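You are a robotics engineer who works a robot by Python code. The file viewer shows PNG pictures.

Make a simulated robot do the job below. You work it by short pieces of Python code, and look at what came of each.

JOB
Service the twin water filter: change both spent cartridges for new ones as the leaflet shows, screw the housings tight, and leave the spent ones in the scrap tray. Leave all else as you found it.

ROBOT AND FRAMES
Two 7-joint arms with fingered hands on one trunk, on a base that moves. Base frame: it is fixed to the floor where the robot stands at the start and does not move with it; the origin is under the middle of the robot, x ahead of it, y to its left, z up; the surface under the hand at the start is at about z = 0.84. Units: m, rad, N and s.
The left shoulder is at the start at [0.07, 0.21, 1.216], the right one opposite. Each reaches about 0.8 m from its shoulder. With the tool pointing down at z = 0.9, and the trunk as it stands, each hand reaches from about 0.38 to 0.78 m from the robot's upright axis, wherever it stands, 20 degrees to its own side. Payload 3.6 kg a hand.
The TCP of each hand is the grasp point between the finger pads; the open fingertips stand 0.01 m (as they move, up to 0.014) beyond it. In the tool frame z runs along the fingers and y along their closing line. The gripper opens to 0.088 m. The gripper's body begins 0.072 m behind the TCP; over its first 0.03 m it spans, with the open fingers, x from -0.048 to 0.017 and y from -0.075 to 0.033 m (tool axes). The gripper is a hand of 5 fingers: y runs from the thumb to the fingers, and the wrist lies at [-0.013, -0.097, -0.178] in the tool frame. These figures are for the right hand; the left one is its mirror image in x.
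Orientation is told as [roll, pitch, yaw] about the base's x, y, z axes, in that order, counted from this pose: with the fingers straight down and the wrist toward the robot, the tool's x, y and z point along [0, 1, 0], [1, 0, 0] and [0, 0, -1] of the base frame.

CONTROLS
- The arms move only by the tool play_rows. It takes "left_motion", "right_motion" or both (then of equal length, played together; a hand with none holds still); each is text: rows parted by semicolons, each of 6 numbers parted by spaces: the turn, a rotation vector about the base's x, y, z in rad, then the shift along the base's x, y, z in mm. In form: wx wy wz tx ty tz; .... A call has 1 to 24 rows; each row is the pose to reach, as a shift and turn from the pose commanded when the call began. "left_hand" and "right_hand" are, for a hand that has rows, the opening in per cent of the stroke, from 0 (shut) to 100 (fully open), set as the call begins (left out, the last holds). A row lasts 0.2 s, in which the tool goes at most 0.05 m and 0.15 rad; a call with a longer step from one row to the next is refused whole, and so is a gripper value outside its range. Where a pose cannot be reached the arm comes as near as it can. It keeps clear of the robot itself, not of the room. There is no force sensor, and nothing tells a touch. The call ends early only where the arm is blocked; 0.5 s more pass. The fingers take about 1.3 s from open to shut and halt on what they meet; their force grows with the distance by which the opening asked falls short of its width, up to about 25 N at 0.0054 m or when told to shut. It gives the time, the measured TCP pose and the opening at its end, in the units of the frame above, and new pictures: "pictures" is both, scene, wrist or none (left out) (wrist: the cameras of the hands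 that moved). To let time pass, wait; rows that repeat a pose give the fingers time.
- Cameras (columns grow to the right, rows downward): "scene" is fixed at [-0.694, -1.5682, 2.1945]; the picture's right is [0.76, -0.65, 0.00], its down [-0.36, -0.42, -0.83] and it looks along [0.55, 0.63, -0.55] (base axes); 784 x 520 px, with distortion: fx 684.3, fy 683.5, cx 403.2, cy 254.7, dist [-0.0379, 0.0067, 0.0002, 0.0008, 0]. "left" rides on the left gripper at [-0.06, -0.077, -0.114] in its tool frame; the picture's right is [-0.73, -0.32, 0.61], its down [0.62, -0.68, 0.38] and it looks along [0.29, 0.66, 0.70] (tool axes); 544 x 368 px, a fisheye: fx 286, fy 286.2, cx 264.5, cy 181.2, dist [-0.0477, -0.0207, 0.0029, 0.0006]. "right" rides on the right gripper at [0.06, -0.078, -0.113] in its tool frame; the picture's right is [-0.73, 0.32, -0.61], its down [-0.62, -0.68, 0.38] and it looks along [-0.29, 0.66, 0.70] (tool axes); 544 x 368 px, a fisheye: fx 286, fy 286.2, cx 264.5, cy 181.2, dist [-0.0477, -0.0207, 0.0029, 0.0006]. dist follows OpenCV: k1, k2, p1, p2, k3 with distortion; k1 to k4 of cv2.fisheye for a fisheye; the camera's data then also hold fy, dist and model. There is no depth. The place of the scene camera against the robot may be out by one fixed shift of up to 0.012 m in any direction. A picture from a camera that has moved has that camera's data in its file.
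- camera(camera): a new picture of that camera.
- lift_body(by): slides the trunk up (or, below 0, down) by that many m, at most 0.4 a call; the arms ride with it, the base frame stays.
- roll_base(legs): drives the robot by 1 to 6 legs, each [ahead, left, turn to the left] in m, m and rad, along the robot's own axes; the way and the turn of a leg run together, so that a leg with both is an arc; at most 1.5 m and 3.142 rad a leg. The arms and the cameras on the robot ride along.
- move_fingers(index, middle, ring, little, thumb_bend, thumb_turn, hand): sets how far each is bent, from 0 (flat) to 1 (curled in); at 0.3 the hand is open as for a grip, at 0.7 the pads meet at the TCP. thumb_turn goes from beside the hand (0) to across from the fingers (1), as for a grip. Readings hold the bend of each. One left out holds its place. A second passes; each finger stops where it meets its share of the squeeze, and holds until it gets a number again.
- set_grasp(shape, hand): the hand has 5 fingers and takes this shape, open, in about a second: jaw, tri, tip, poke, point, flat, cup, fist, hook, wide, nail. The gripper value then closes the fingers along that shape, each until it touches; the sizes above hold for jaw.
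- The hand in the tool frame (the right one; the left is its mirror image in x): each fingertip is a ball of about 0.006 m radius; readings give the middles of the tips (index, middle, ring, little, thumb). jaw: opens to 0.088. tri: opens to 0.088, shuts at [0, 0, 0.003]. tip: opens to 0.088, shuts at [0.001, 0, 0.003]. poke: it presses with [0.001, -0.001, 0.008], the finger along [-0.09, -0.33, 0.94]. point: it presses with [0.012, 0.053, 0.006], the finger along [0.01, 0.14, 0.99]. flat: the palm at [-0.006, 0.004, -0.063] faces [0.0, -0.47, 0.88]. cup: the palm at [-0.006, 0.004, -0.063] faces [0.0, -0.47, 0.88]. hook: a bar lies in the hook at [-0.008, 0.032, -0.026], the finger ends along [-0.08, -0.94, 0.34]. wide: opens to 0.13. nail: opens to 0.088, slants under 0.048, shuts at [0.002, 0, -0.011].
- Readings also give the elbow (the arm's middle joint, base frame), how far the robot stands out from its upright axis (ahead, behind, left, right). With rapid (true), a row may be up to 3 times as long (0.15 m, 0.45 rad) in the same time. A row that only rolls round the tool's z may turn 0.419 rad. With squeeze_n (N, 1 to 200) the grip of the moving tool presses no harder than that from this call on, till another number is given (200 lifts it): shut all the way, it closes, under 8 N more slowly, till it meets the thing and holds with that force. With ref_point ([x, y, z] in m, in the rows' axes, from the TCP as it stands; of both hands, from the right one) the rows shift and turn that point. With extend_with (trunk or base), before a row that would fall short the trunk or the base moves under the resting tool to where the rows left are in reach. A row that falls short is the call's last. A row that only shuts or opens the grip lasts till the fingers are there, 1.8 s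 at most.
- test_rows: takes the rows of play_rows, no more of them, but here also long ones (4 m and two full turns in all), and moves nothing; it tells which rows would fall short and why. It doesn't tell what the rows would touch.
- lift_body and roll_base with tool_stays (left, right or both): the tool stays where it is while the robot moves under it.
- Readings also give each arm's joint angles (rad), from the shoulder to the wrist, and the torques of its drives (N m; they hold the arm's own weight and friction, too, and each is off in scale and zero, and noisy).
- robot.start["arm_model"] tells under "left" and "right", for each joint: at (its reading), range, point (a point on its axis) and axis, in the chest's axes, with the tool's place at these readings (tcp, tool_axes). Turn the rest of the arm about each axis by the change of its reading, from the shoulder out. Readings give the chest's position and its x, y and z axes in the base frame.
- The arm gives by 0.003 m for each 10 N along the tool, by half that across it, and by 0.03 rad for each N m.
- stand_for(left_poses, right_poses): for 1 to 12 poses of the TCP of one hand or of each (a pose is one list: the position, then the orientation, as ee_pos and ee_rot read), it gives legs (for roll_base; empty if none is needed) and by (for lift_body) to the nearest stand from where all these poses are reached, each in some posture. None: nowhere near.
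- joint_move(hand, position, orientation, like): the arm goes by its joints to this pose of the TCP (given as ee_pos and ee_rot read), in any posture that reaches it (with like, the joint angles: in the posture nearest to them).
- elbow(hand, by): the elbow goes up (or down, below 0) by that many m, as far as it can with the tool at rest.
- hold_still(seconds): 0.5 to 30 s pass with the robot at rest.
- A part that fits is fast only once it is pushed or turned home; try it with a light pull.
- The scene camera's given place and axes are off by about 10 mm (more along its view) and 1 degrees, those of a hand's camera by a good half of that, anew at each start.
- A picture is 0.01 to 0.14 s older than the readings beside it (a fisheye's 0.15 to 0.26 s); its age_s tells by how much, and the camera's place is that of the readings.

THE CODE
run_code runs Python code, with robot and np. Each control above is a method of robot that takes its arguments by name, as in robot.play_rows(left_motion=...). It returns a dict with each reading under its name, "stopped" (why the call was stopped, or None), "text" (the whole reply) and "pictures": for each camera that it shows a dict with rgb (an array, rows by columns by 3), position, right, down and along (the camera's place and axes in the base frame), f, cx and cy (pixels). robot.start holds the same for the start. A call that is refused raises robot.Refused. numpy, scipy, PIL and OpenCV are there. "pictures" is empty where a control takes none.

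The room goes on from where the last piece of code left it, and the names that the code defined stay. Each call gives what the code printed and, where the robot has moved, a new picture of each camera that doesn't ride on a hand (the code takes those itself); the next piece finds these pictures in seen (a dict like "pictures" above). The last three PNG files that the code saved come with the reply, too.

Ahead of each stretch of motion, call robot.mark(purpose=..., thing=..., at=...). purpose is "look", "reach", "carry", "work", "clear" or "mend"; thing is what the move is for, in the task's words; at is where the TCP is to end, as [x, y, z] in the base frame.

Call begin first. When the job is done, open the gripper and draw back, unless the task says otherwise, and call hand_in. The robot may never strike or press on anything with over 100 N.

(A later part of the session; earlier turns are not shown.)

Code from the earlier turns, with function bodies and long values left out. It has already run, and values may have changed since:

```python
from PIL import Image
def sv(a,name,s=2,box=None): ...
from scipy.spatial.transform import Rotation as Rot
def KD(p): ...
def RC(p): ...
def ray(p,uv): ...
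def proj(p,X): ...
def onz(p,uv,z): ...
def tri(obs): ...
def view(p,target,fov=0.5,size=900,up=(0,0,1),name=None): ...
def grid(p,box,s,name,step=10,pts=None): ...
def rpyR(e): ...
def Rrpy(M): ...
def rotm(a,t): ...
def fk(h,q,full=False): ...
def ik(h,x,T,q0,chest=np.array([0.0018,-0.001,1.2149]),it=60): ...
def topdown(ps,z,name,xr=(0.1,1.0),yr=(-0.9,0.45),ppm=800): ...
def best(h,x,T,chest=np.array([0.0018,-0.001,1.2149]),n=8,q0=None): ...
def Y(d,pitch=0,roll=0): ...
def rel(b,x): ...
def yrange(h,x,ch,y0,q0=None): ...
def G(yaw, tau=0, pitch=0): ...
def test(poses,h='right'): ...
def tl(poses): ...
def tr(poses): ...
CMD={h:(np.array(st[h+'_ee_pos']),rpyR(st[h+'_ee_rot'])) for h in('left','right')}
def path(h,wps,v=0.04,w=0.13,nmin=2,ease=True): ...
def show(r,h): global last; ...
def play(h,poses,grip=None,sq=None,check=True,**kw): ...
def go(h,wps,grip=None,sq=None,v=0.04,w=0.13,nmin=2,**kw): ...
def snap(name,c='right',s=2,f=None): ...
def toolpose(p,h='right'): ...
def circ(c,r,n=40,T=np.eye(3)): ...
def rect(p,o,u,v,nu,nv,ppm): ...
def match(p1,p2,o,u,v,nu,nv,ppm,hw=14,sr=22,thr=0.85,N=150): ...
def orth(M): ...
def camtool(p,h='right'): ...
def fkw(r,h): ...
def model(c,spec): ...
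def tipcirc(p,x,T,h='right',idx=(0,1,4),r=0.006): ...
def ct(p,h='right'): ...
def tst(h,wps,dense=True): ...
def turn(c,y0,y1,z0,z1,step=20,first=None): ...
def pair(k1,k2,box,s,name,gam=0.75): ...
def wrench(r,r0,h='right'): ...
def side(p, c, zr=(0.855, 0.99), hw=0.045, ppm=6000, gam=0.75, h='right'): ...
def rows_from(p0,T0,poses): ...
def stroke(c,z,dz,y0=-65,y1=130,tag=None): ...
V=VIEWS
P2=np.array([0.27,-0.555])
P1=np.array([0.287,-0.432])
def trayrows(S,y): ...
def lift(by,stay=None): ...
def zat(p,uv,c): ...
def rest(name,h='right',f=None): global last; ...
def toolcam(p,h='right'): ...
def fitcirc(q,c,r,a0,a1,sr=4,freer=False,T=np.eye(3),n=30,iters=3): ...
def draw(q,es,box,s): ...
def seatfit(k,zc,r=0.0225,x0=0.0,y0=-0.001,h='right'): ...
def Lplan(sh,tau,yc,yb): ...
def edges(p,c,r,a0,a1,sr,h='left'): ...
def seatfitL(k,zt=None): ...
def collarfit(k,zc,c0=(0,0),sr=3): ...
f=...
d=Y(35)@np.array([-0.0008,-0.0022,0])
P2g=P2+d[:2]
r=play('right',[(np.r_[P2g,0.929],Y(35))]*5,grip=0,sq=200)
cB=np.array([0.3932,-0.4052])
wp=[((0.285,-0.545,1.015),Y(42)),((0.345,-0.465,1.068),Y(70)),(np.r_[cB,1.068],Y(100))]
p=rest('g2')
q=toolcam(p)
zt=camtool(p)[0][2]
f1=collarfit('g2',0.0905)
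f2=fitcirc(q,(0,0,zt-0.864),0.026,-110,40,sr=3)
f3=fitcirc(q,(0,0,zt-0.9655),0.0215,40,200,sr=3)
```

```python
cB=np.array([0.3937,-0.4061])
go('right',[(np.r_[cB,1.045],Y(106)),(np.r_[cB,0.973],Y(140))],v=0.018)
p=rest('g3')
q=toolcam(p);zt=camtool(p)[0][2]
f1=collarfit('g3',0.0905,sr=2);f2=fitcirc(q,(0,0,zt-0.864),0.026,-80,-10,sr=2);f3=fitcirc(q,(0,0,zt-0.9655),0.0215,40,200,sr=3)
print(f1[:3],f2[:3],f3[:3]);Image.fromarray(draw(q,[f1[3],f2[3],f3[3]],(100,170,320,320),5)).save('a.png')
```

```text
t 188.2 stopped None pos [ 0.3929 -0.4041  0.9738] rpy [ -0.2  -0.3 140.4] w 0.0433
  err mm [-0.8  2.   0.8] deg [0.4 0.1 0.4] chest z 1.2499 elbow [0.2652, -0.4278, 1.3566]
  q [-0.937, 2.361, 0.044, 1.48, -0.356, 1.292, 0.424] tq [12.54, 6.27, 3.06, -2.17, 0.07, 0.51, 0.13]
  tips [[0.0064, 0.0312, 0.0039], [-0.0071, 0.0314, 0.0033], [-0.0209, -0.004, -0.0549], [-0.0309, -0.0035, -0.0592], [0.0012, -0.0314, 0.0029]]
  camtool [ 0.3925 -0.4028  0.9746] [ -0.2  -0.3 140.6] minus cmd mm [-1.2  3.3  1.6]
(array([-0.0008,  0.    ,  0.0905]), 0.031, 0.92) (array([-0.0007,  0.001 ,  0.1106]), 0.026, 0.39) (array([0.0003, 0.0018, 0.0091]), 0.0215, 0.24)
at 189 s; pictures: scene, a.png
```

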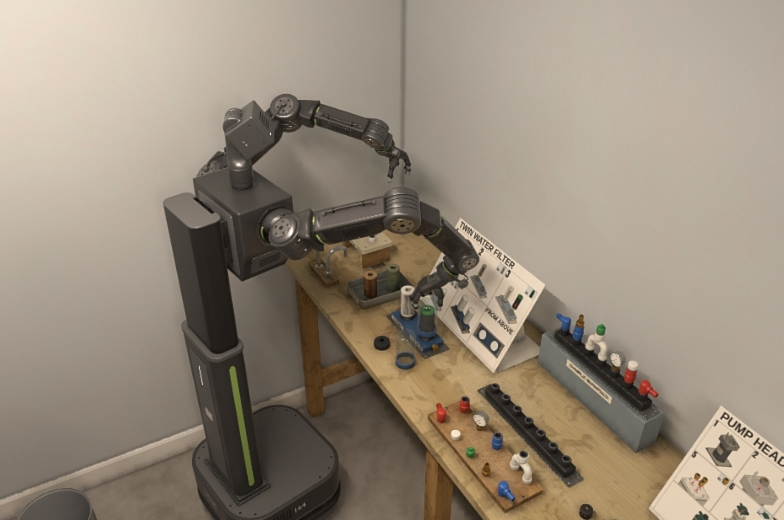

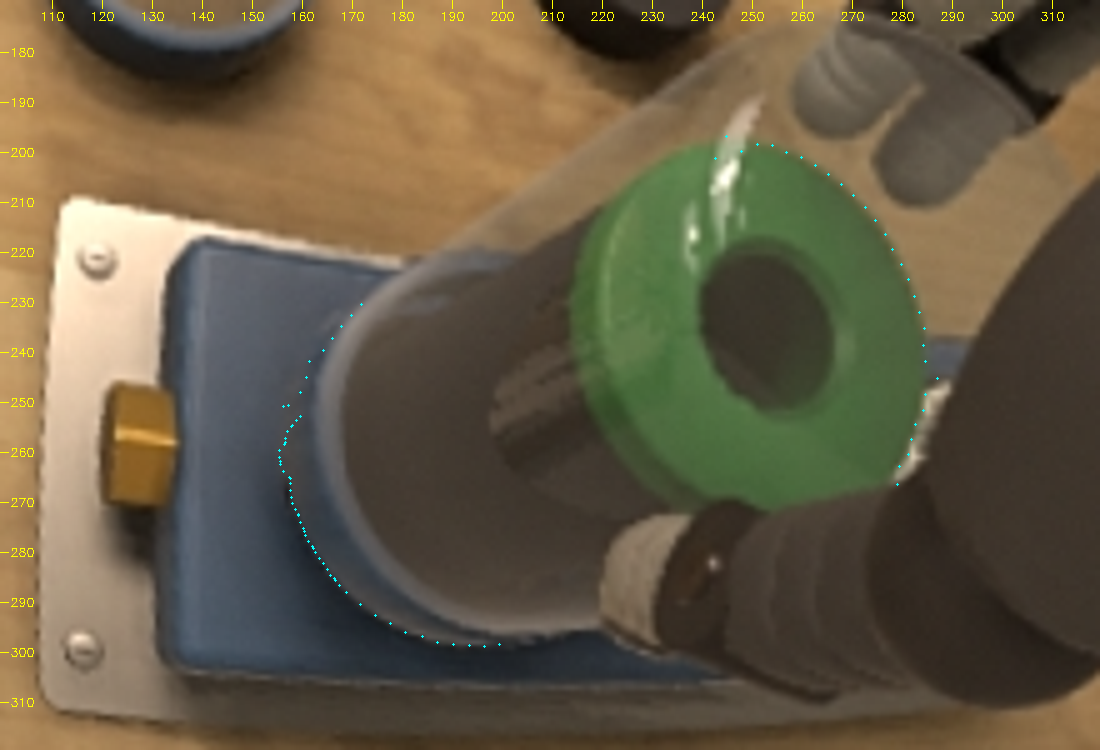

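```python
cB=np.array([0.3932,-0.4053])
robot.mark(purpose='work',thing='screw right housing tight',at=[0.3932,-0.4053,0.954])
r=play('right',[(np.r_[cB,z],Y(140)) for z in (0.969,0.965,0.9615,0.9585,0.9585)])
p=snap('g4');ct(p);print(wrench(r,V['g3']['r']))
pair('s5b','g4',(100,160,330,330),4,'a.png')
print(robot.test_rows(right_motion=rows_from(*CMD['right'],turn(cB,140,-80,0.9585,0.957,21)))['text'])
```

```text
t 189.9 stopped None pos [ 0.3928 -0.4038  0.9635] rpy [ -0.2  -0.2 140.4] w 0.043
  err mm [-0.4  1.5  5. ] deg [ 0.3 -0.   0.4] chest z 1.2496 elbow [0.2673, -0.4256, 1.3502]
  q [-0.97, 2.36, 0.054, 1.47, -0.356, 1.276, 0.417] tq [8.5, 4.28, 3.12, -1.36, 0.33, -0.57, -0.1]
  tips [[0.0058, 0.0299, 0.0032], [-0.0064, 0.0303, 0.003], [-0.0209, -0.004, -0.0549], [-0.0309, -0.0035, -0.0592], [0.0002, -0.0318, 0.0036]]
  camtool [ 0.3919 -0.403   0.9635] [ -0.1  -0.2 140.5] minus cmd mm [-1.3  2.3  5. ]
[  5.13   0.87 -14.22   0.53   0.91   0.06]
every row is in reach
right fingertips at the last pose, as now bent (base frame): [[0.404, -0.433, 0.954], [0.391, -0.435, 0.955], [0.371, -0.404, 1.013], [0.361, -0.406, 1.017], [0.387, -0.373, 0.955]]
at 190 s; pictures: scene, a.png
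```

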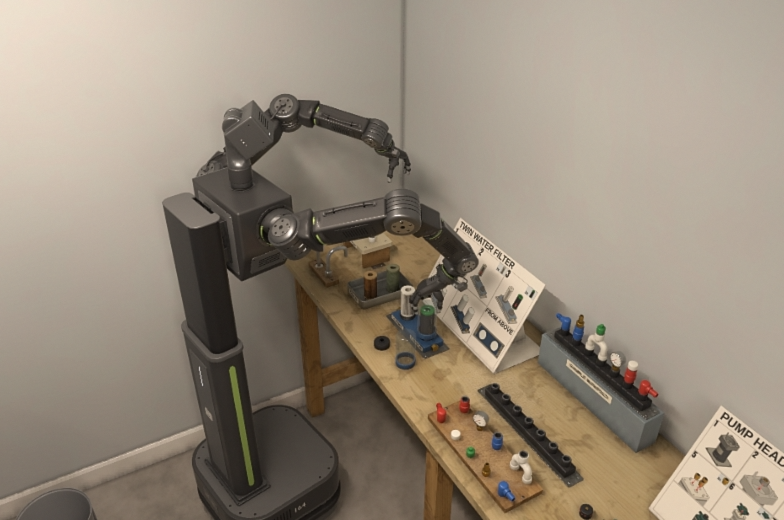

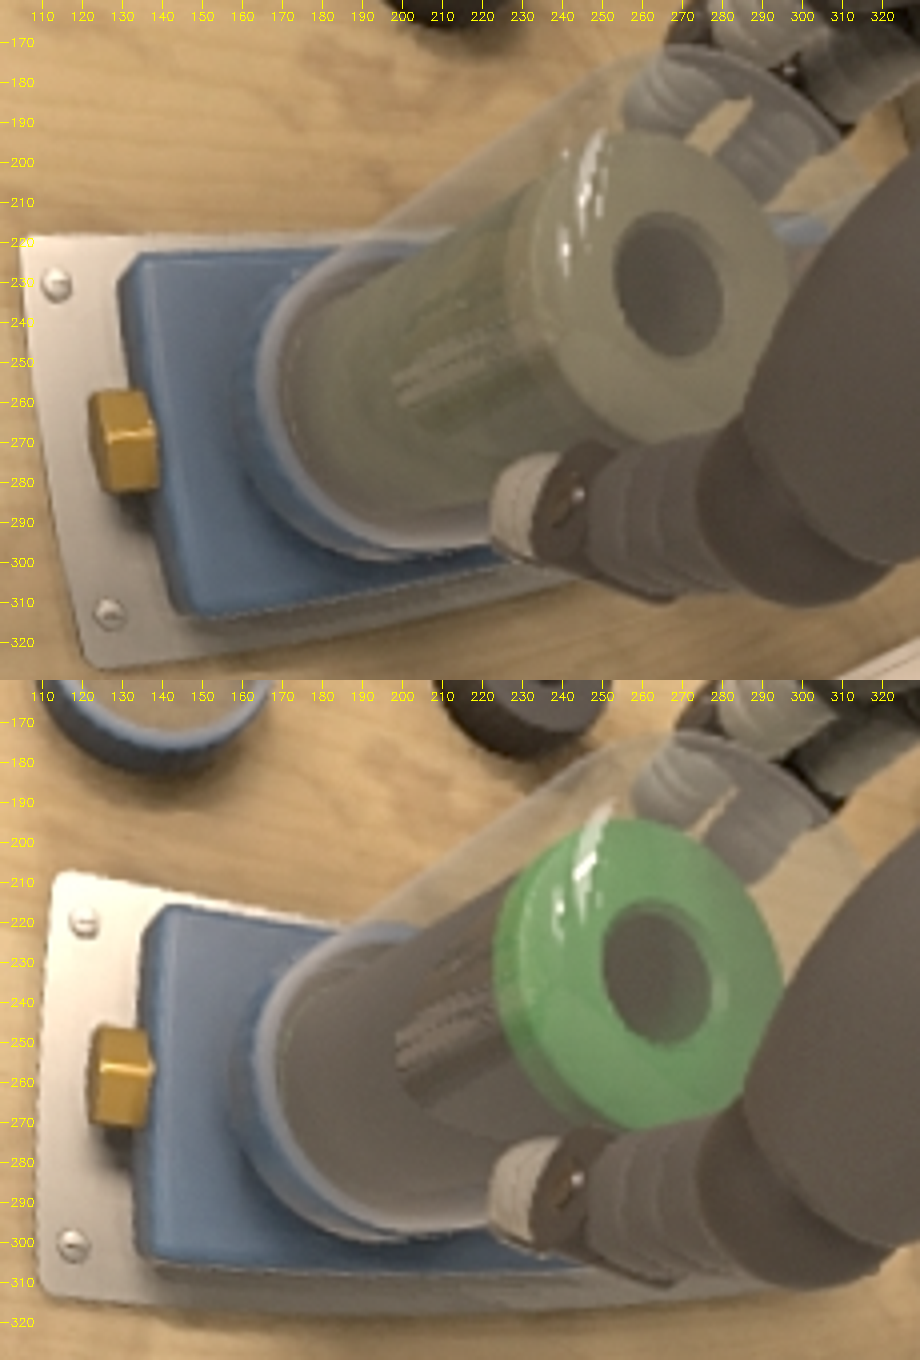

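```python
r=play('right',turn(cB,140,-80,0.9595,0.9585,19,first=[0.3]))
p=rest('g5')
sv(p['rgb'],'a.png')
Image.fromarray(np.hstack([side(V[k],(0.392,-0.403),(0.79,1.02),0.04,5000) for k in ['r2','s6a','g5']])).save('b.png')
```

```text
t 193.8 stopped None pos [ 0.3919 -0.4045  0.9618] rpy [  0.   -0.2 -79.4] w 0.042
  err mm [-1.3  0.8  3.3] deg [-0.2 -0.   0.6] chest z 1.2511 elbow [0.2341, -0.4437, 1.3701]
  q [-0.812, 2.267, 0.138, 2.192, 1.075, -1.211, 2.658] tq [7.33, 5.33, 3.47, 0.15, 0.19, 0.31, 0.1]
  tips [[0.0071, 0.0288, 0.0037], [-0.0065, 0.0308, 0.0031], [-0.0209, -0.004, -0.0549], [-0.0309, -0.0035, -0.0592], [-0.0005, -0.0312, 0.0021]]
  camtool [ 0.3924 -0.4039  0.9614] [ -0.1  -0.3 -79.7] minus cmd mm [-0.8  1.4  2.9]
at 194 s; pictures: scene, a.png, b.png
```

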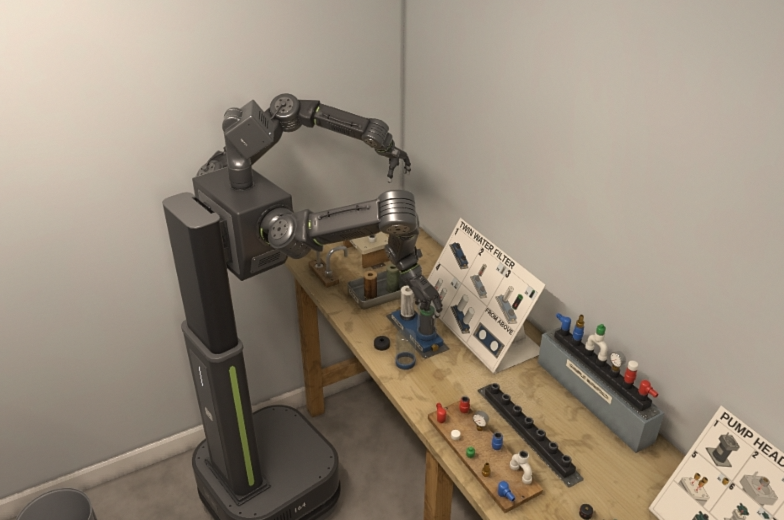

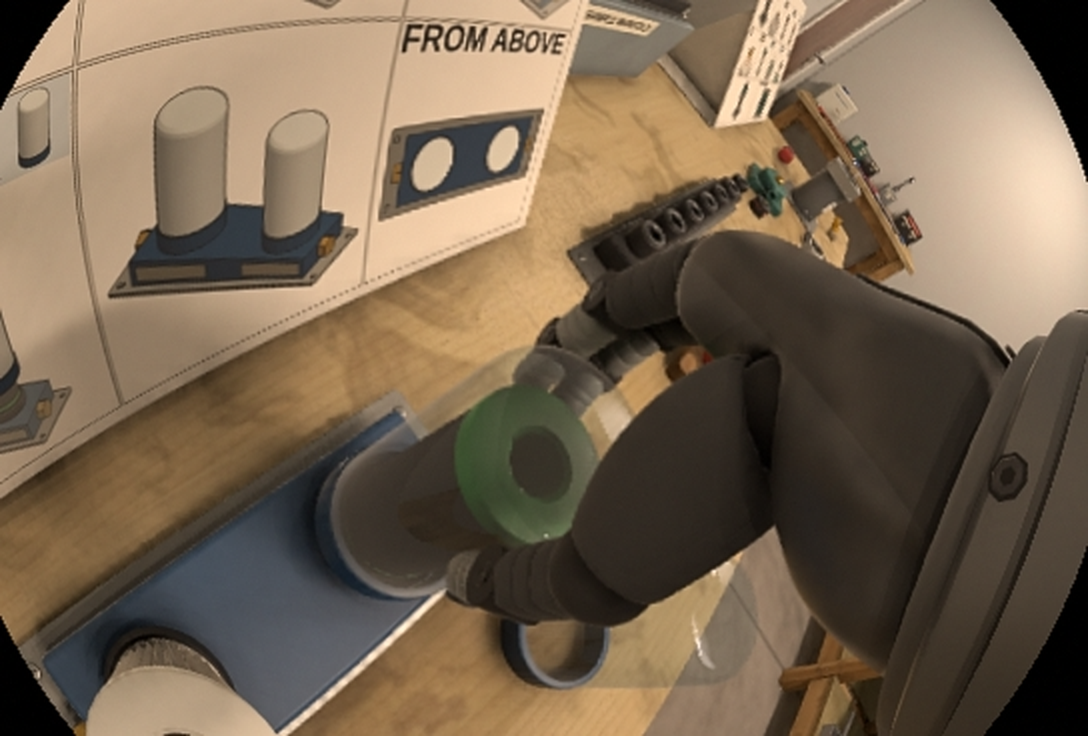

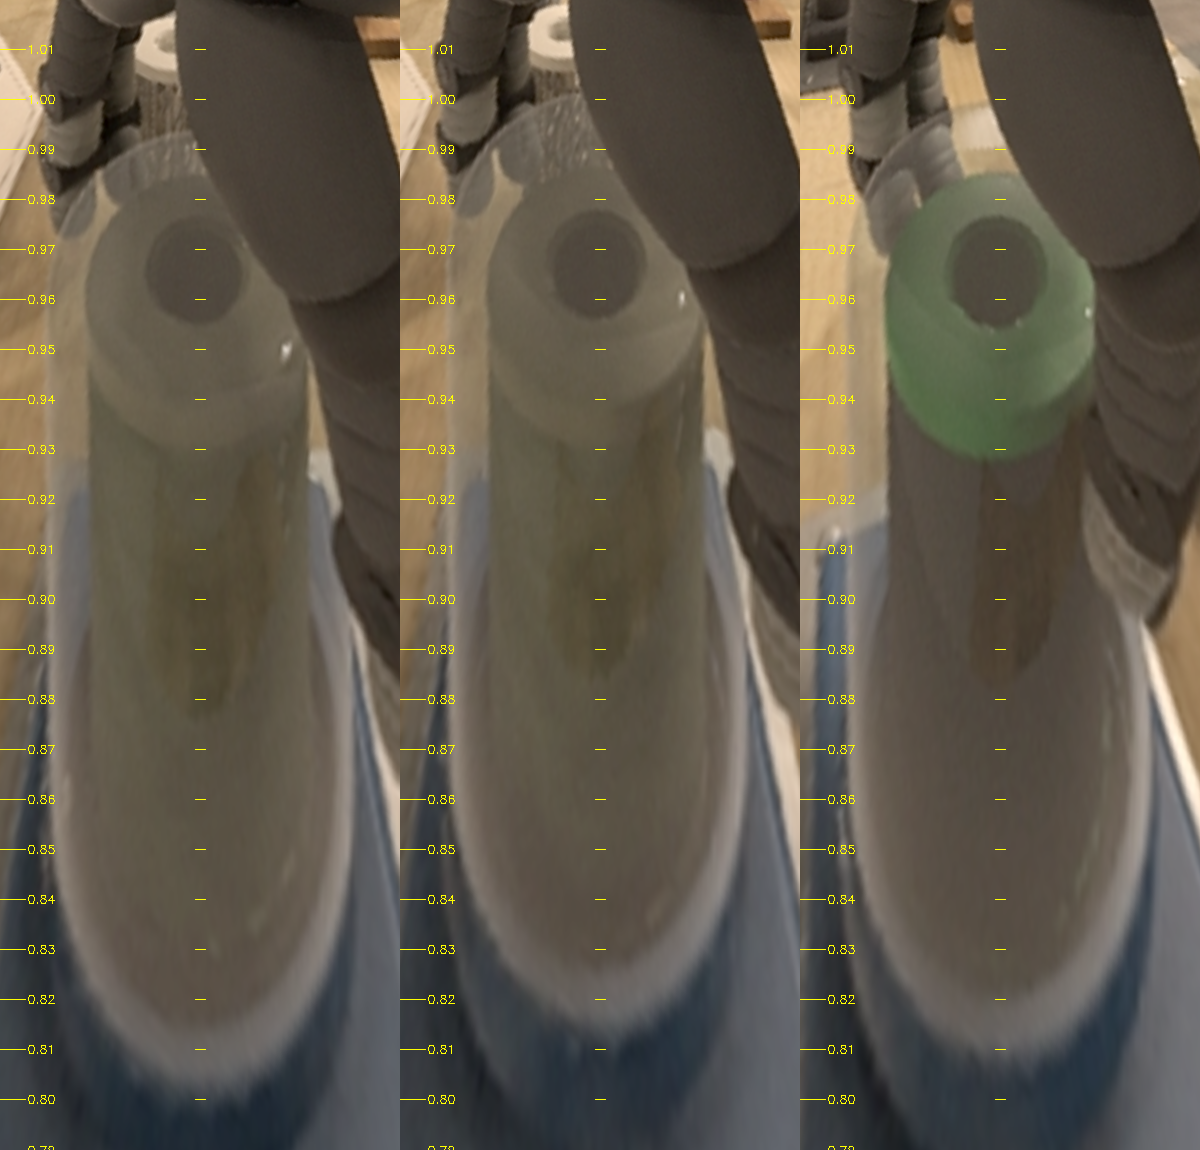

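```python
def cw(c,z,dz,y0=140,y1=-80,tag=None,step=21):
    yc=np.degrees(Rrpy(CMD['right'][1])[2])
    play('right',[(np.r_[c[:2],z],Y(yc))]*2+turn(c,yc,y0,z,z,23),grip=82)
    if tag: snap(tag+'a')
    r=play('right',[(np.r_[c[:2],z],Y(y0))]*4+turn(c,y0,y1,z,z+dz,step),grip=0)
    if tag: ct(snap(tag+'b'))
    return r
for i in range(3): r=cw(cB,0.959-0.0013*i,-0.0018,tag='t%d'%(i+2))
Image.fromarray(np.hstack([side(V[k],(0.392,-0.403),(0.79,1.02),0.04,5000) for k in ['r2','t2b','t4b']])).save('b.png')
```

```text
t 198.4 stopped None pos [ 0.3917 -0.4041  0.9598] rpy [ -0.3  -0.3 140. ] w 0.0738
  err mm [-1.5  1.2  0.8] deg [ 0.4 -0.   0. ] chest z 1.2514 elbow [0.254, -0.4468, 1.3344]
  q [-1.009, 2.253, 0.199, 1.463, -0.497, 1.314, 0.52] tq [11.33, 5.92, 3.95, -1.95, 0.22, 0.4, 0.12]
  tips [[0.008, 0.0415, 0.0044], [-0.007, 0.0422, 0.0041], [-0.0204, -0.0059, -0.0462], [-0.0305, -0.0074, -0.0517], [0.0001, -0.0426, 0.0032]]
t 203.0 stopped None pos [ 0.3912 -0.4046  0.9576] rpy [ -0.3  -0.1 -79.9] w 0.0422
  err mm [-2.   0.7  0.4] deg [-0.2  0.3  0.1] chest z 1.2506 elbow [0.2271, -0.4548, 1.3564]
  q [-0.836, 2.208, 0.19, 2.189, 1.061, -1.269, 2.63] tq [9.69, 6.09, 5.35, -0.81, -0.58, 0.0, 0.11]
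  tips [[0.008, 0.0301, 0.0026], [-0.0067, 0.0287, 0.0027], [-0.0211, -0.0036, -0.055], [-0.0307, -0.0058, -0.0589], [0.0008, -0.0323, 0.0031]]
  camtool [ 0.3921 -0.4036  0.958 ] [ -0.3  -0.1 -79.7] minus cmd mm [-1.1  1.7  0.8]
t 207.0 stopped None pos [ 0.3936 -0.4048  0.9579] rpy [ -0.5  -0.5 140.1] w 0.0729
  err mm [0.4 0.5 0.2] deg [0.6 0.1 0.1] chest z 1.2517 elbow [0.2564, -0.4432, 1.3366]
  q [-1.007, 2.272, 0.173, 1.463, -0.471, 1.302, 0.496] tq [11.13, 5.95, 3.61, -2.22, 0.22, 0.58, 0.12]
  tips [[0.0073, 0.0414, 0.0039], [-0.0062, 0.0425, 0.0034], [-0.021, -0.0062, -0.0474], [-0.0295, -0.007, -0.052], [0.0, -0.0434, 0.0028]]
t 211.9 stopped None pos [ 0.3911 -0.4039  0.9558] rpy [ -0.3  -0.1 -79.8] w 0.0419
  err mm [-2.1  1.4 -0.1] deg [-0.1  0.3  0.2] chest z 1.2512 elbow [0.2281, -0.4531, 1.3547]
  q [-0.845, 2.204, 0.194, 2.185, 1.054, -1.267, 2.63] tq [9.7, 6.35, 5.0, -1.0, -0.54, -0.26, 0.11]
  tips [[0.0072, 0.0299, 0.0031], [-0.0074, 0.0293, 0.0027], [-0.0205, -0.0038, -0.0552], [-0.0306, -0.0038, -0.0603], [0.0001, -0.0327, 0.0031]]
  camtool [ 0.3906 -0.4043  0.9572] [ -0.4  -0.1 -79.6] minus cmd mm [-2.6  1.   1.3]
t 216.1 stopped None pos [ 0.3923 -0.4044  0.9576] rpy [ -0.3  -0.3 140.2] w 0.0737
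  err mm [-0.9  0.9  1.2] deg [0.5 0.  0.2] chest z 1.2518 elbow [0.2536, -0.4427, 1.3314]
  q [-1.012, 2.271, 0.18, 1.459, -0.476, 1.304, 0.499] tq [11.23, 5.85, 3.98, -1.85, 0.23, 0.41, 0.11]
  tips [[0.0079, 0.0426, 0.0041], [-0.0077, 0.0424, 0.004], [-0.0213, -0.0057, -0.047], [-0.03, -0.0069, -0.0521], [0.0009, -0.0428, 0.0034]]
t 220.9 stopped None pos [ 0.3926 -0.4046  0.9553] rpy [ -0.1   0.  -80. ] w 0.0418
  err mm [-0.6  0.7  0.7] deg [-0.   0.1 -0. ] chest z 1.2502 elbow [0.2301, -0.4553, 1.3533]
  q [-0.845, 2.204, 0.194, 2.187, 1.052, -1.267, 2.637] tq [8.69, 5.65, 3.25, -0.8, -0.01, -1.1, 0.09]
  tips [[0.0081, 0.0302, 0.0034], [-0.0092, 0.0295, 0.0027], [-0.0203, -0.0038, -0.0554], [-0.0315, -0.0036, -0.0598], [-0.0001, -0.032, 0.0029]]
  camtool [ 0.3923 -0.4041  0.9563] [ -0.1  -0.  -79.9] minus cmd mm [-0.9  1.2  1.7]
at 221 s; pictures: scene, b.png
```

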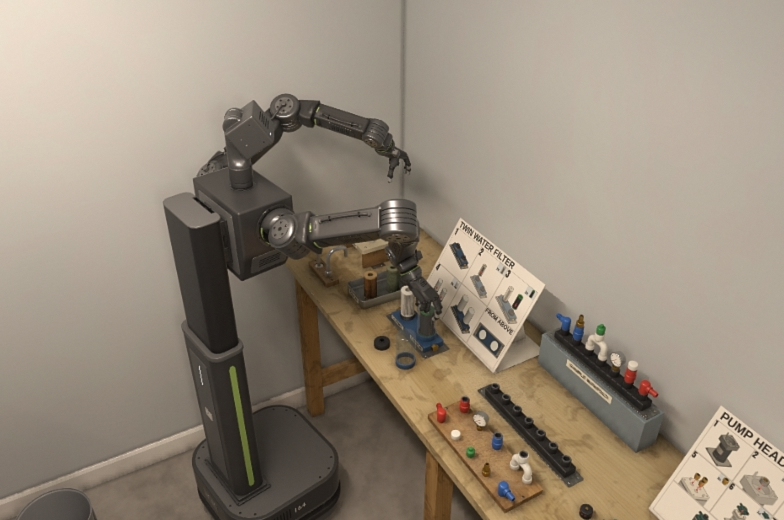

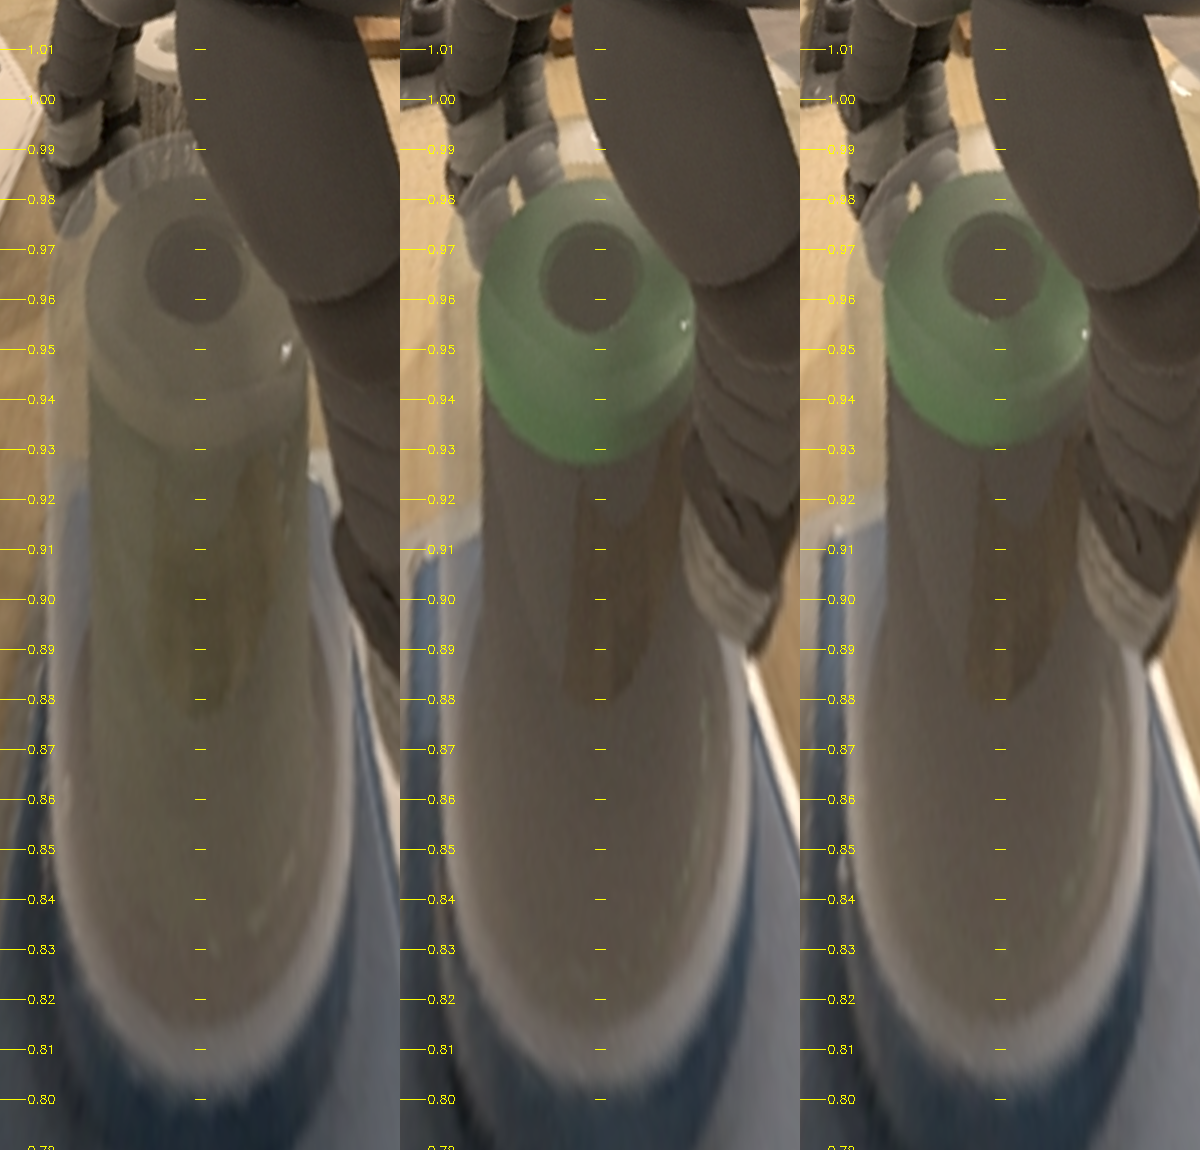

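```python
r=cw(cB,0.955,-0.001,140,0,tag='t5',step=18)
def tz(r):
    T=rpyR(r['right_ee_rot']);return np.degrees(Rot.from_matrix(T@CMD['right'][1].T).as_rotvec()[2]).round(2),r['right_joint torques'][4:],r['right_fingertips'][0][0],r['right_fingertips'][1][0],r['right_fingertips'][4][0]
print(tz(r))
```

```text
t 224.9 stopped None pos [ 0.3925 -0.4051  0.9557] rpy [ -0.3  -0.5 140.1] w 0.0741
  err mm [-0.7  0.2  0.7] deg [0.5 0.2 0.1] chest z 1.2514 elbow [0.2584, -0.4422, 1.3335]
  q [-1.016, 2.283, 0.164, 1.456, -0.457, 1.295, 0.485] tq [11.26, 5.83, 3.6, -2.29, 0.21, 0.4, 0.12]
  tips [[0.0073, 0.042, 0.0033], [-0.0074, 0.0429, 0.0044], [-0.0206, -0.0062, -0.0458], [-0.0306, -0.0073, -0.0522], [-0.0004, -0.0434, 0.003]]
t 229.2 stopped None pos [ 0.3923 -0.4041  0.9546] rpy [ 0.1 -0.1  0.1] w 0.0424
  err mm [-0.9  1.2  0.6] deg [ 0.1 -0.1  0.1] chest z 1.2495 elbow [0.114, -0.499, 1.3537]
  q [-0.194, 1.986, -0.546, 2.203, 0.358, -0.38, 1.588] tq [6.31, 10.56, 5.74, 0.93, -0.21, 0.6, 0.16]
  tips [[0.0084, 0.0305, 0.0028], [-0.0083, 0.0305, 0.0028], [-0.0203, -0.0041, -0.0552], [-0.0316, -0.0049, -0.0592], [-0.0004, -0.0307, 0.0029]]
  camtool [ 0.3927 -0.4045  0.9562] [-0.1 -0.2  0.2] minus cmd mm [-0.5  0.8  2.2]
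(np.float64(0.11), [-0.21, 0.6, 0.16], 0.0084, -0.0083, -0.0004)
at 229 s; pictures: scene
```

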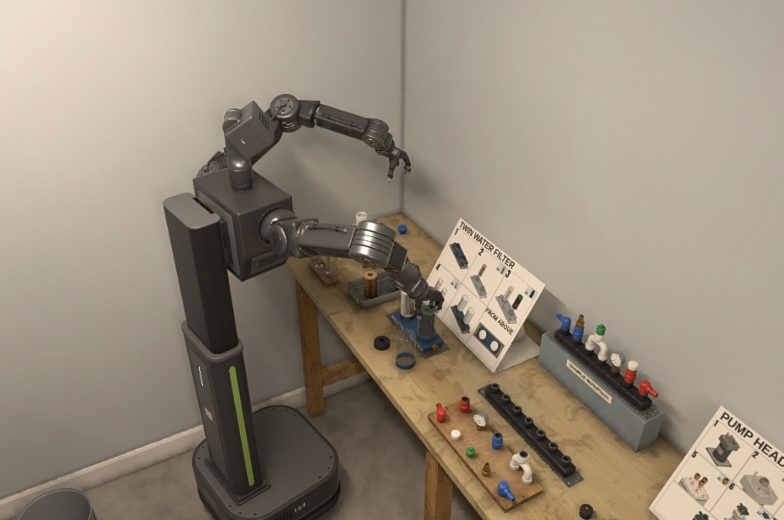

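```python
def more(c,y0,y1,z0,z1):
    n=int(round(abs(y1-y0)/10));r=play('right',[(np.r_[c[:2],z0+(z1-z0)*k/n],Y(y0+(y1-y0)*k/n)) for k in range(1,n+1)]);print('  ->',tz(r));return r
for y0,y1 in [(0,-40),(-40,-80)]:
    r=more(cB,y0,y1,0.954,0.954)
    if abs(tz(r)[0])>0.8: break
p=snap('t5c',f='a.png')
```

```text
t 230.5 stopped None pos [ 0.3924 -0.4036  0.9543] rpy [ -0.4   0.1 -39.8] w 0.0422
  err mm [-0.8  1.7  0.3] deg [-0.2  0.3  0.2] chest z 1.2478 elbow [0.1133, -0.5146, 1.2746]
  q [-0.386, 1.716, -0.133, 2.299, 0.597, -1.164, 1.817] tq [7.35, 10.1, 6.77, 1.37, -0.82, 0.47, 0.26]
  tips [[0.0081, 0.0299, 0.0039], [-0.0083, 0.0305, 0.0028], [-0.0203, -0.0041, -0.0552], [-0.0316, -0.0049, -0.0592], [-0.0005, -0.0308, 0.0028]]
  -> (np.float64(0.24), [-0.82, 0.47, 0.26], 0.0081, -0.0083, -0.0005)
t 231.8 stopped None pos [ 0.3946 -0.4037  0.9544] rpy [ -0.1   0.  -79. ] w 0.0407
  err mm [1.4 1.6 0.4] deg [-0.   0.1  1. ] chest z 1.2508 elbow [0.2246, -0.4595, 1.348]
  q [-0.86, 2.182, 0.215, 2.189, 1.028, -1.283, 2.623] tq [8.42, 5.19, 3.34, 0.18, 0.87, -0.9, 0.46]
  tips [[0.009, 0.0304, 0.0033], [-0.0066, 0.031, 0.0022], [-0.0203, -0.0041, -0.0552], [-0.031, -0.0045, -0.0593], [-0.0058, -0.0306, 0.002]]
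  -> (np.float64(0.99), [0.87, -0.9, 0.46], 0.009, -0.0066, -0.0058)
at 232 s; pictures: scene, a.png
```

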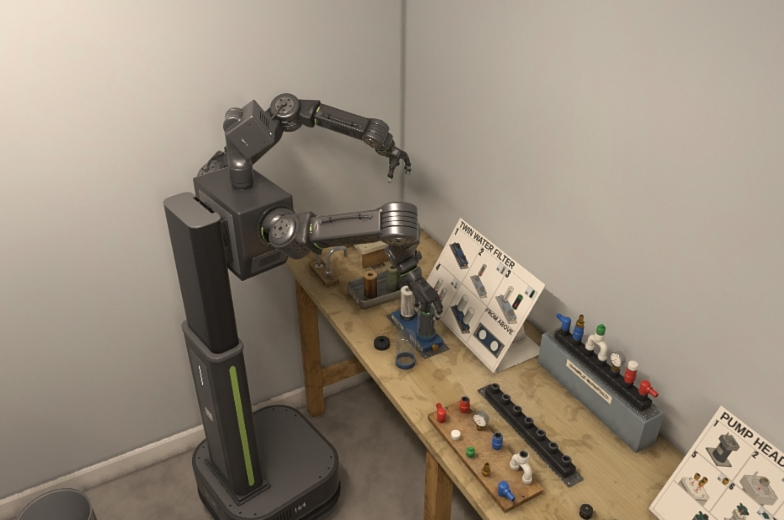

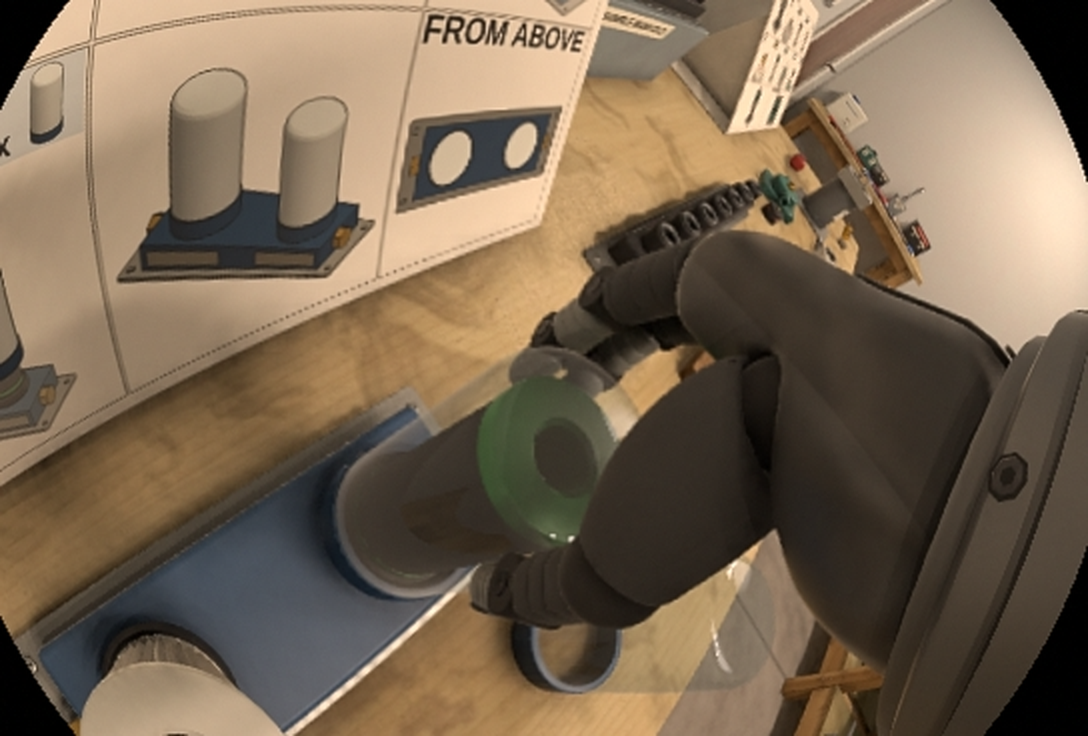

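```python
for y in [-88,-92,-96]: print(y,robot.test_rows(right_motion=rows_from(*CMD['right'],[(np.r_[cB,0.954],Y(y))]))['text'].split('\n')[0][:120])
r=play('right',[(np.r_[cB,0.954],Y(y)) for y in (-86,-92,-92)]);print(tz(r))
p=snap('t5d')
ims=[]
for k in ['t5c','t5d']:
    pb=dict(V[k]);pb['rgb']=(255*np.clip(pb['rgb']/160.,0,1)**0.7).astype(np.uint8);ims.append(grid(pb,(145,200,275,320),6,None))
Image.fromarray(np.hstack(ims)).save('a.png')
```

```text
-88 every row is in reach
-92 every row is in reach
-96 every row is in reach
t 232.8 stopped None pos [ 0.3948 -0.4041  0.9543] rpy [  0.2  -0.3 -89.9] w 0.0393
  err mm [1.6 1.2 0.3] deg [-0.3 -0.2  2.1] chest z 1.252 elbow [0.2544, -0.4305, 1.3645]
  q [-0.878, 2.323, 0.182, 2.129, 1.21, -1.223, 2.777] tq [9.68, 4.33, 2.67, -0.08, 1.28, -1.17, 0.98]
  tips [[0.0079, 0.0289, 0.0036], [-0.0038, 0.031, 0.0031], [-0.0203, -0.0041, -0.0552], [-0.031, -0.0045, -0.0593], [-0.0091, -0.0309, 0.0009]]
(np.float64(2.1), [1.28, -1.17, 0.98], 0.0079, -0.0038, -0.0091)
at 233 s; pictures: scene, a.png
```

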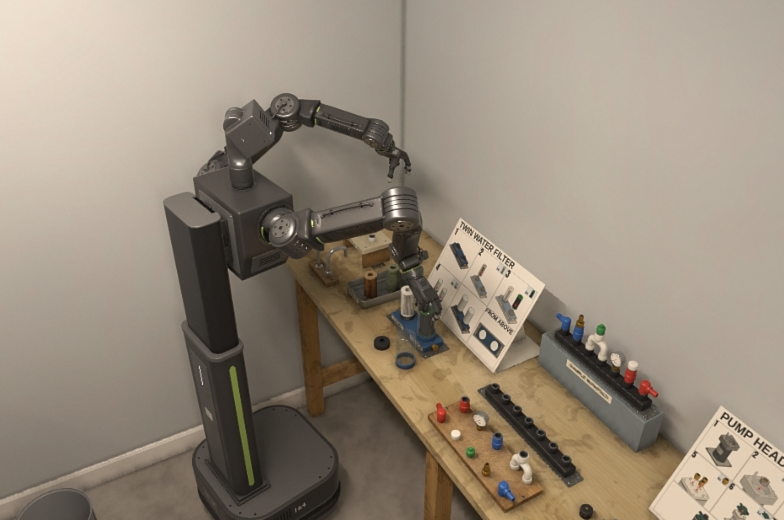

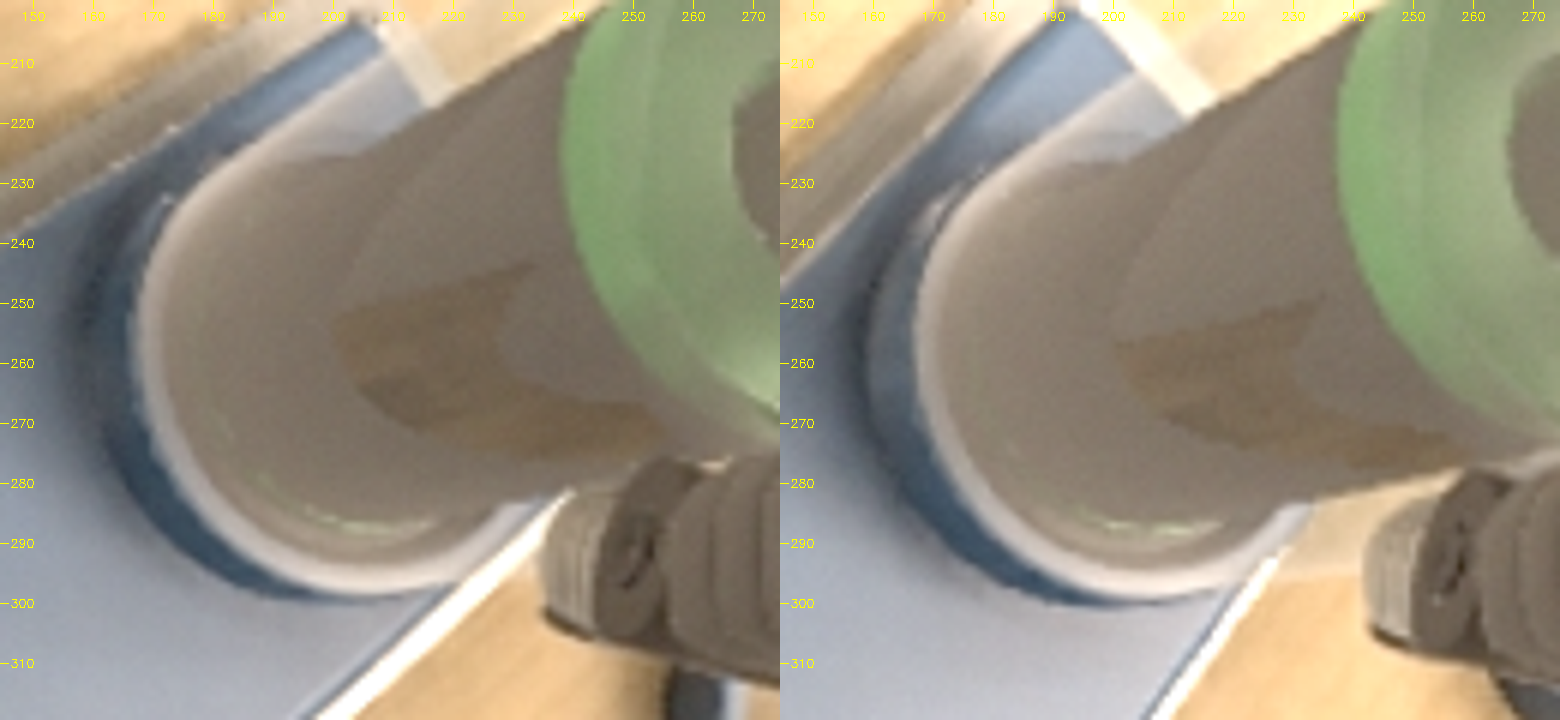

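```python
robot.mark(purpose='clear',thing='right housing',at=[0.393,-0.405,0.995])
ps=[(np.r_[cB,0.954],Y(-89))]*3+[(np.r_[cB,z],Y(y)) for z,y in [(0.956,-85),(0.963,-77),(0.972,-69),(0.981,-61),(0.989,-53),(0.995,-45)]]
r=play('right',ps,grip=85)
p=snap('u0')
robot.mark(purpose='reach',thing='left housing',at=[0.287,-0.432,0.929])
wp=[((0.36,-0.415,0.998),Y(-5)),(np.r_[P1,0.98],Y(45))]
print(tst('right',wp))
go('right',wp,v=0.04,w=0.14)
p=rest('u1',f='a.png');zt=camtool(p)[0][2];f=collarfit('u1',zt-0.84);print(f[:3])
Image.fromarray(draw(toolcam(p),[f[3]],(120,200,280,320),6)).save('b.png')
```

```text
t 235.0 stopped None pos [ 0.3931 -0.4039  0.9967] rpy [ -0.1   0.1 -44.6] w 0.0748
  err mm [-0.1  1.4  1.7] deg [-0.   0.1  0.4] chest z 1.2503 elbow [0.1706, -0.4514, 1.4104]
  q [-0.428, 2.248, -0.227, 2.346, 0.714, -0.897, 2.274] tq [8.02, 7.6, 3.63, -0.84, -0.42, -0.21, 0.06]
  tips [[0.0062, 0.0428, 0.0033], [-0.0071, 0.0425, 0.0041], [-0.0211, -0.0063, -0.0479], [-0.0306, -0.0068, -0.0526], [0.0, -0.0453, 0.0018]]
ok
t 238.0 stopped None pos [ 0.2862 -0.4319  0.9813] rpy [ 0.1 -0.3 45.3] w 0.0748
  err mm [-0.8  0.1  1.3] deg [ 0.3 -0.1  0.3] chest z 1.2511 elbow [0.0259, -0.4903, 1.373]
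  q [0.421, 2.096, -1.215, 2.107, -0.309, 0.464, 1.436] tq [2.06, 11.31, 4.8, -0.43, 0.08, 0.21, 0.12]
  tips [[0.0062, 0.0428, 0.0033], [-0.0071, 0.0425, 0.0041], [-0.0211, -0.0063, -0.0479], [-0.0306, -0.0068, -0.0526], [0.0, -0.0453, 0.0018]]
  camtool [ 0.2863 -0.43    0.9821] [ 0.1 -0.2 45.4] minus cmd mm [-0.7  2.   2.1]
(array([-0.0037,  0.0011,  0.1421]), 0.031, 0.34)
at 238 s; pictures: scene, a.png, b.png
```

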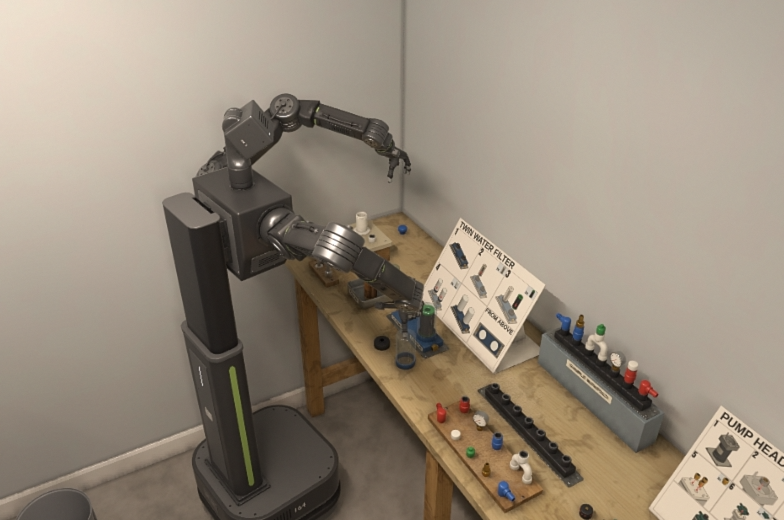

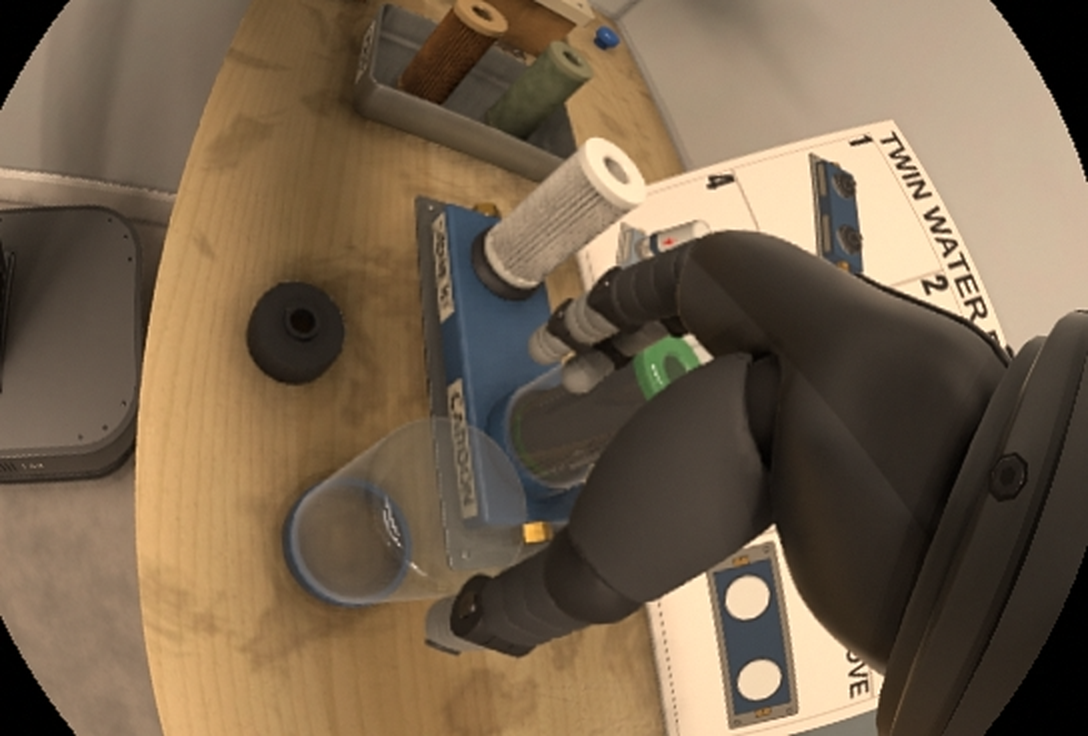

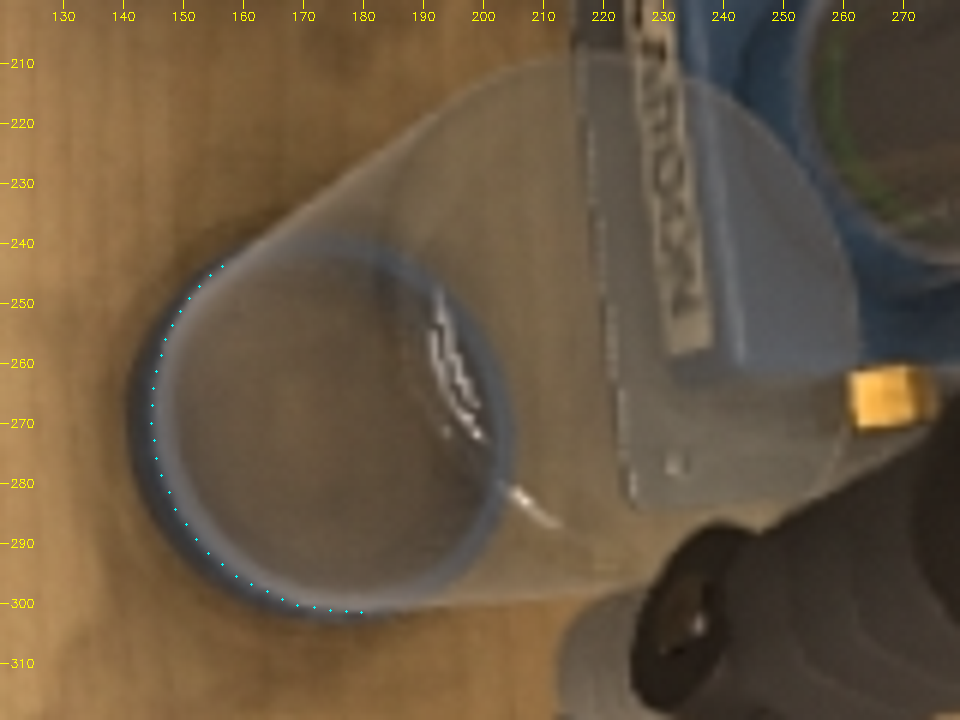

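```python
f=collarfit('u1',zt-0.84,(-0.0005,-0.003),sr=1.5);print(f[:3])
off=f[0][:2]-np.array([-0.0012,-0.0028])+np.array([-0.0003,-0.0022]);assert np.abs(off).max()<0.005
P1g=P1+(Y(45)@np.r_[off,0])[:2];print(P1g)
go('right',[(np.r_[P1g,0.95],Y(45)),(np.r_[P1g,0.929],Y(45))],v=0.025)
r=play('right',[(np.r_[P1g,0.929],Y(45))]*5,grip=0)
p=snap('u2',f='a.png');ct(p);print(collarfit('u2',0.091,sr=2)[:3])
```

```text
(array([-0.0007, -0.0025,  0.1421]), 0.031, 0.29)
[ 0.2855 -0.4332]
t 239.7 stopped None pos [ 0.2854 -0.431   0.9292] rpy [ 0.2 -0.3 45.2] w 0.0748
  err mm [-0.1  2.2  0.2] deg [ 0.3 -0.1  0.2] chest z 1.2511 elbow [0.0383, -0.5048, 1.3393]
  q [0.419, 1.962, -1.297, 2.037, -0.309, 0.393, 1.354] tq [2.28, 10.86, 4.51, -0.13, 0.04, 0.09, 0.06]
  tips [[0.0062, 0.0428, 0.0033], [-0.0071, 0.0425, 0.0041], [-0.0211, -0.0063, -0.0479], [-0.0306, -0.0068, -0.0526], [0.0, -0.0453, 0.0018]]
t 242.2 stopped None pos [ 0.2855 -0.4311  0.9292] rpy [ 0.2 -0.3 45.2] w 0.0432
  err mm [-0.   2.1  0.2] deg [ 0.3 -0.1  0.2] chest z 1.2511 elbow [0.0383, -0.5048, 1.3393]
  q [0.419, 1.962, -1.299, 2.037, -0.309, 0.391, 1.354] tq [2.99, 11.24, 4.49, -0.11, 0.12, 0.16, 0.09]
  tips [[0.0069, 0.0328, 0.0027], [-0.0082, 0.0319, 0.0028], [-0.0208, -0.0059, -0.054], [-0.0302, -0.0058, -0.0575], [-0.0009, -0.0301, 0.0033]]
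  camtool [ 0.2841 -0.4308  0.93  ] [ 0.2 -0.2 45.2] minus cmd mm [-1.4  2.4  1. ]
(array([-0.0012,  0.001 ,  0.091 ]), 0.031, 0.31)
at 242 s; pictures: scene, a.png
```

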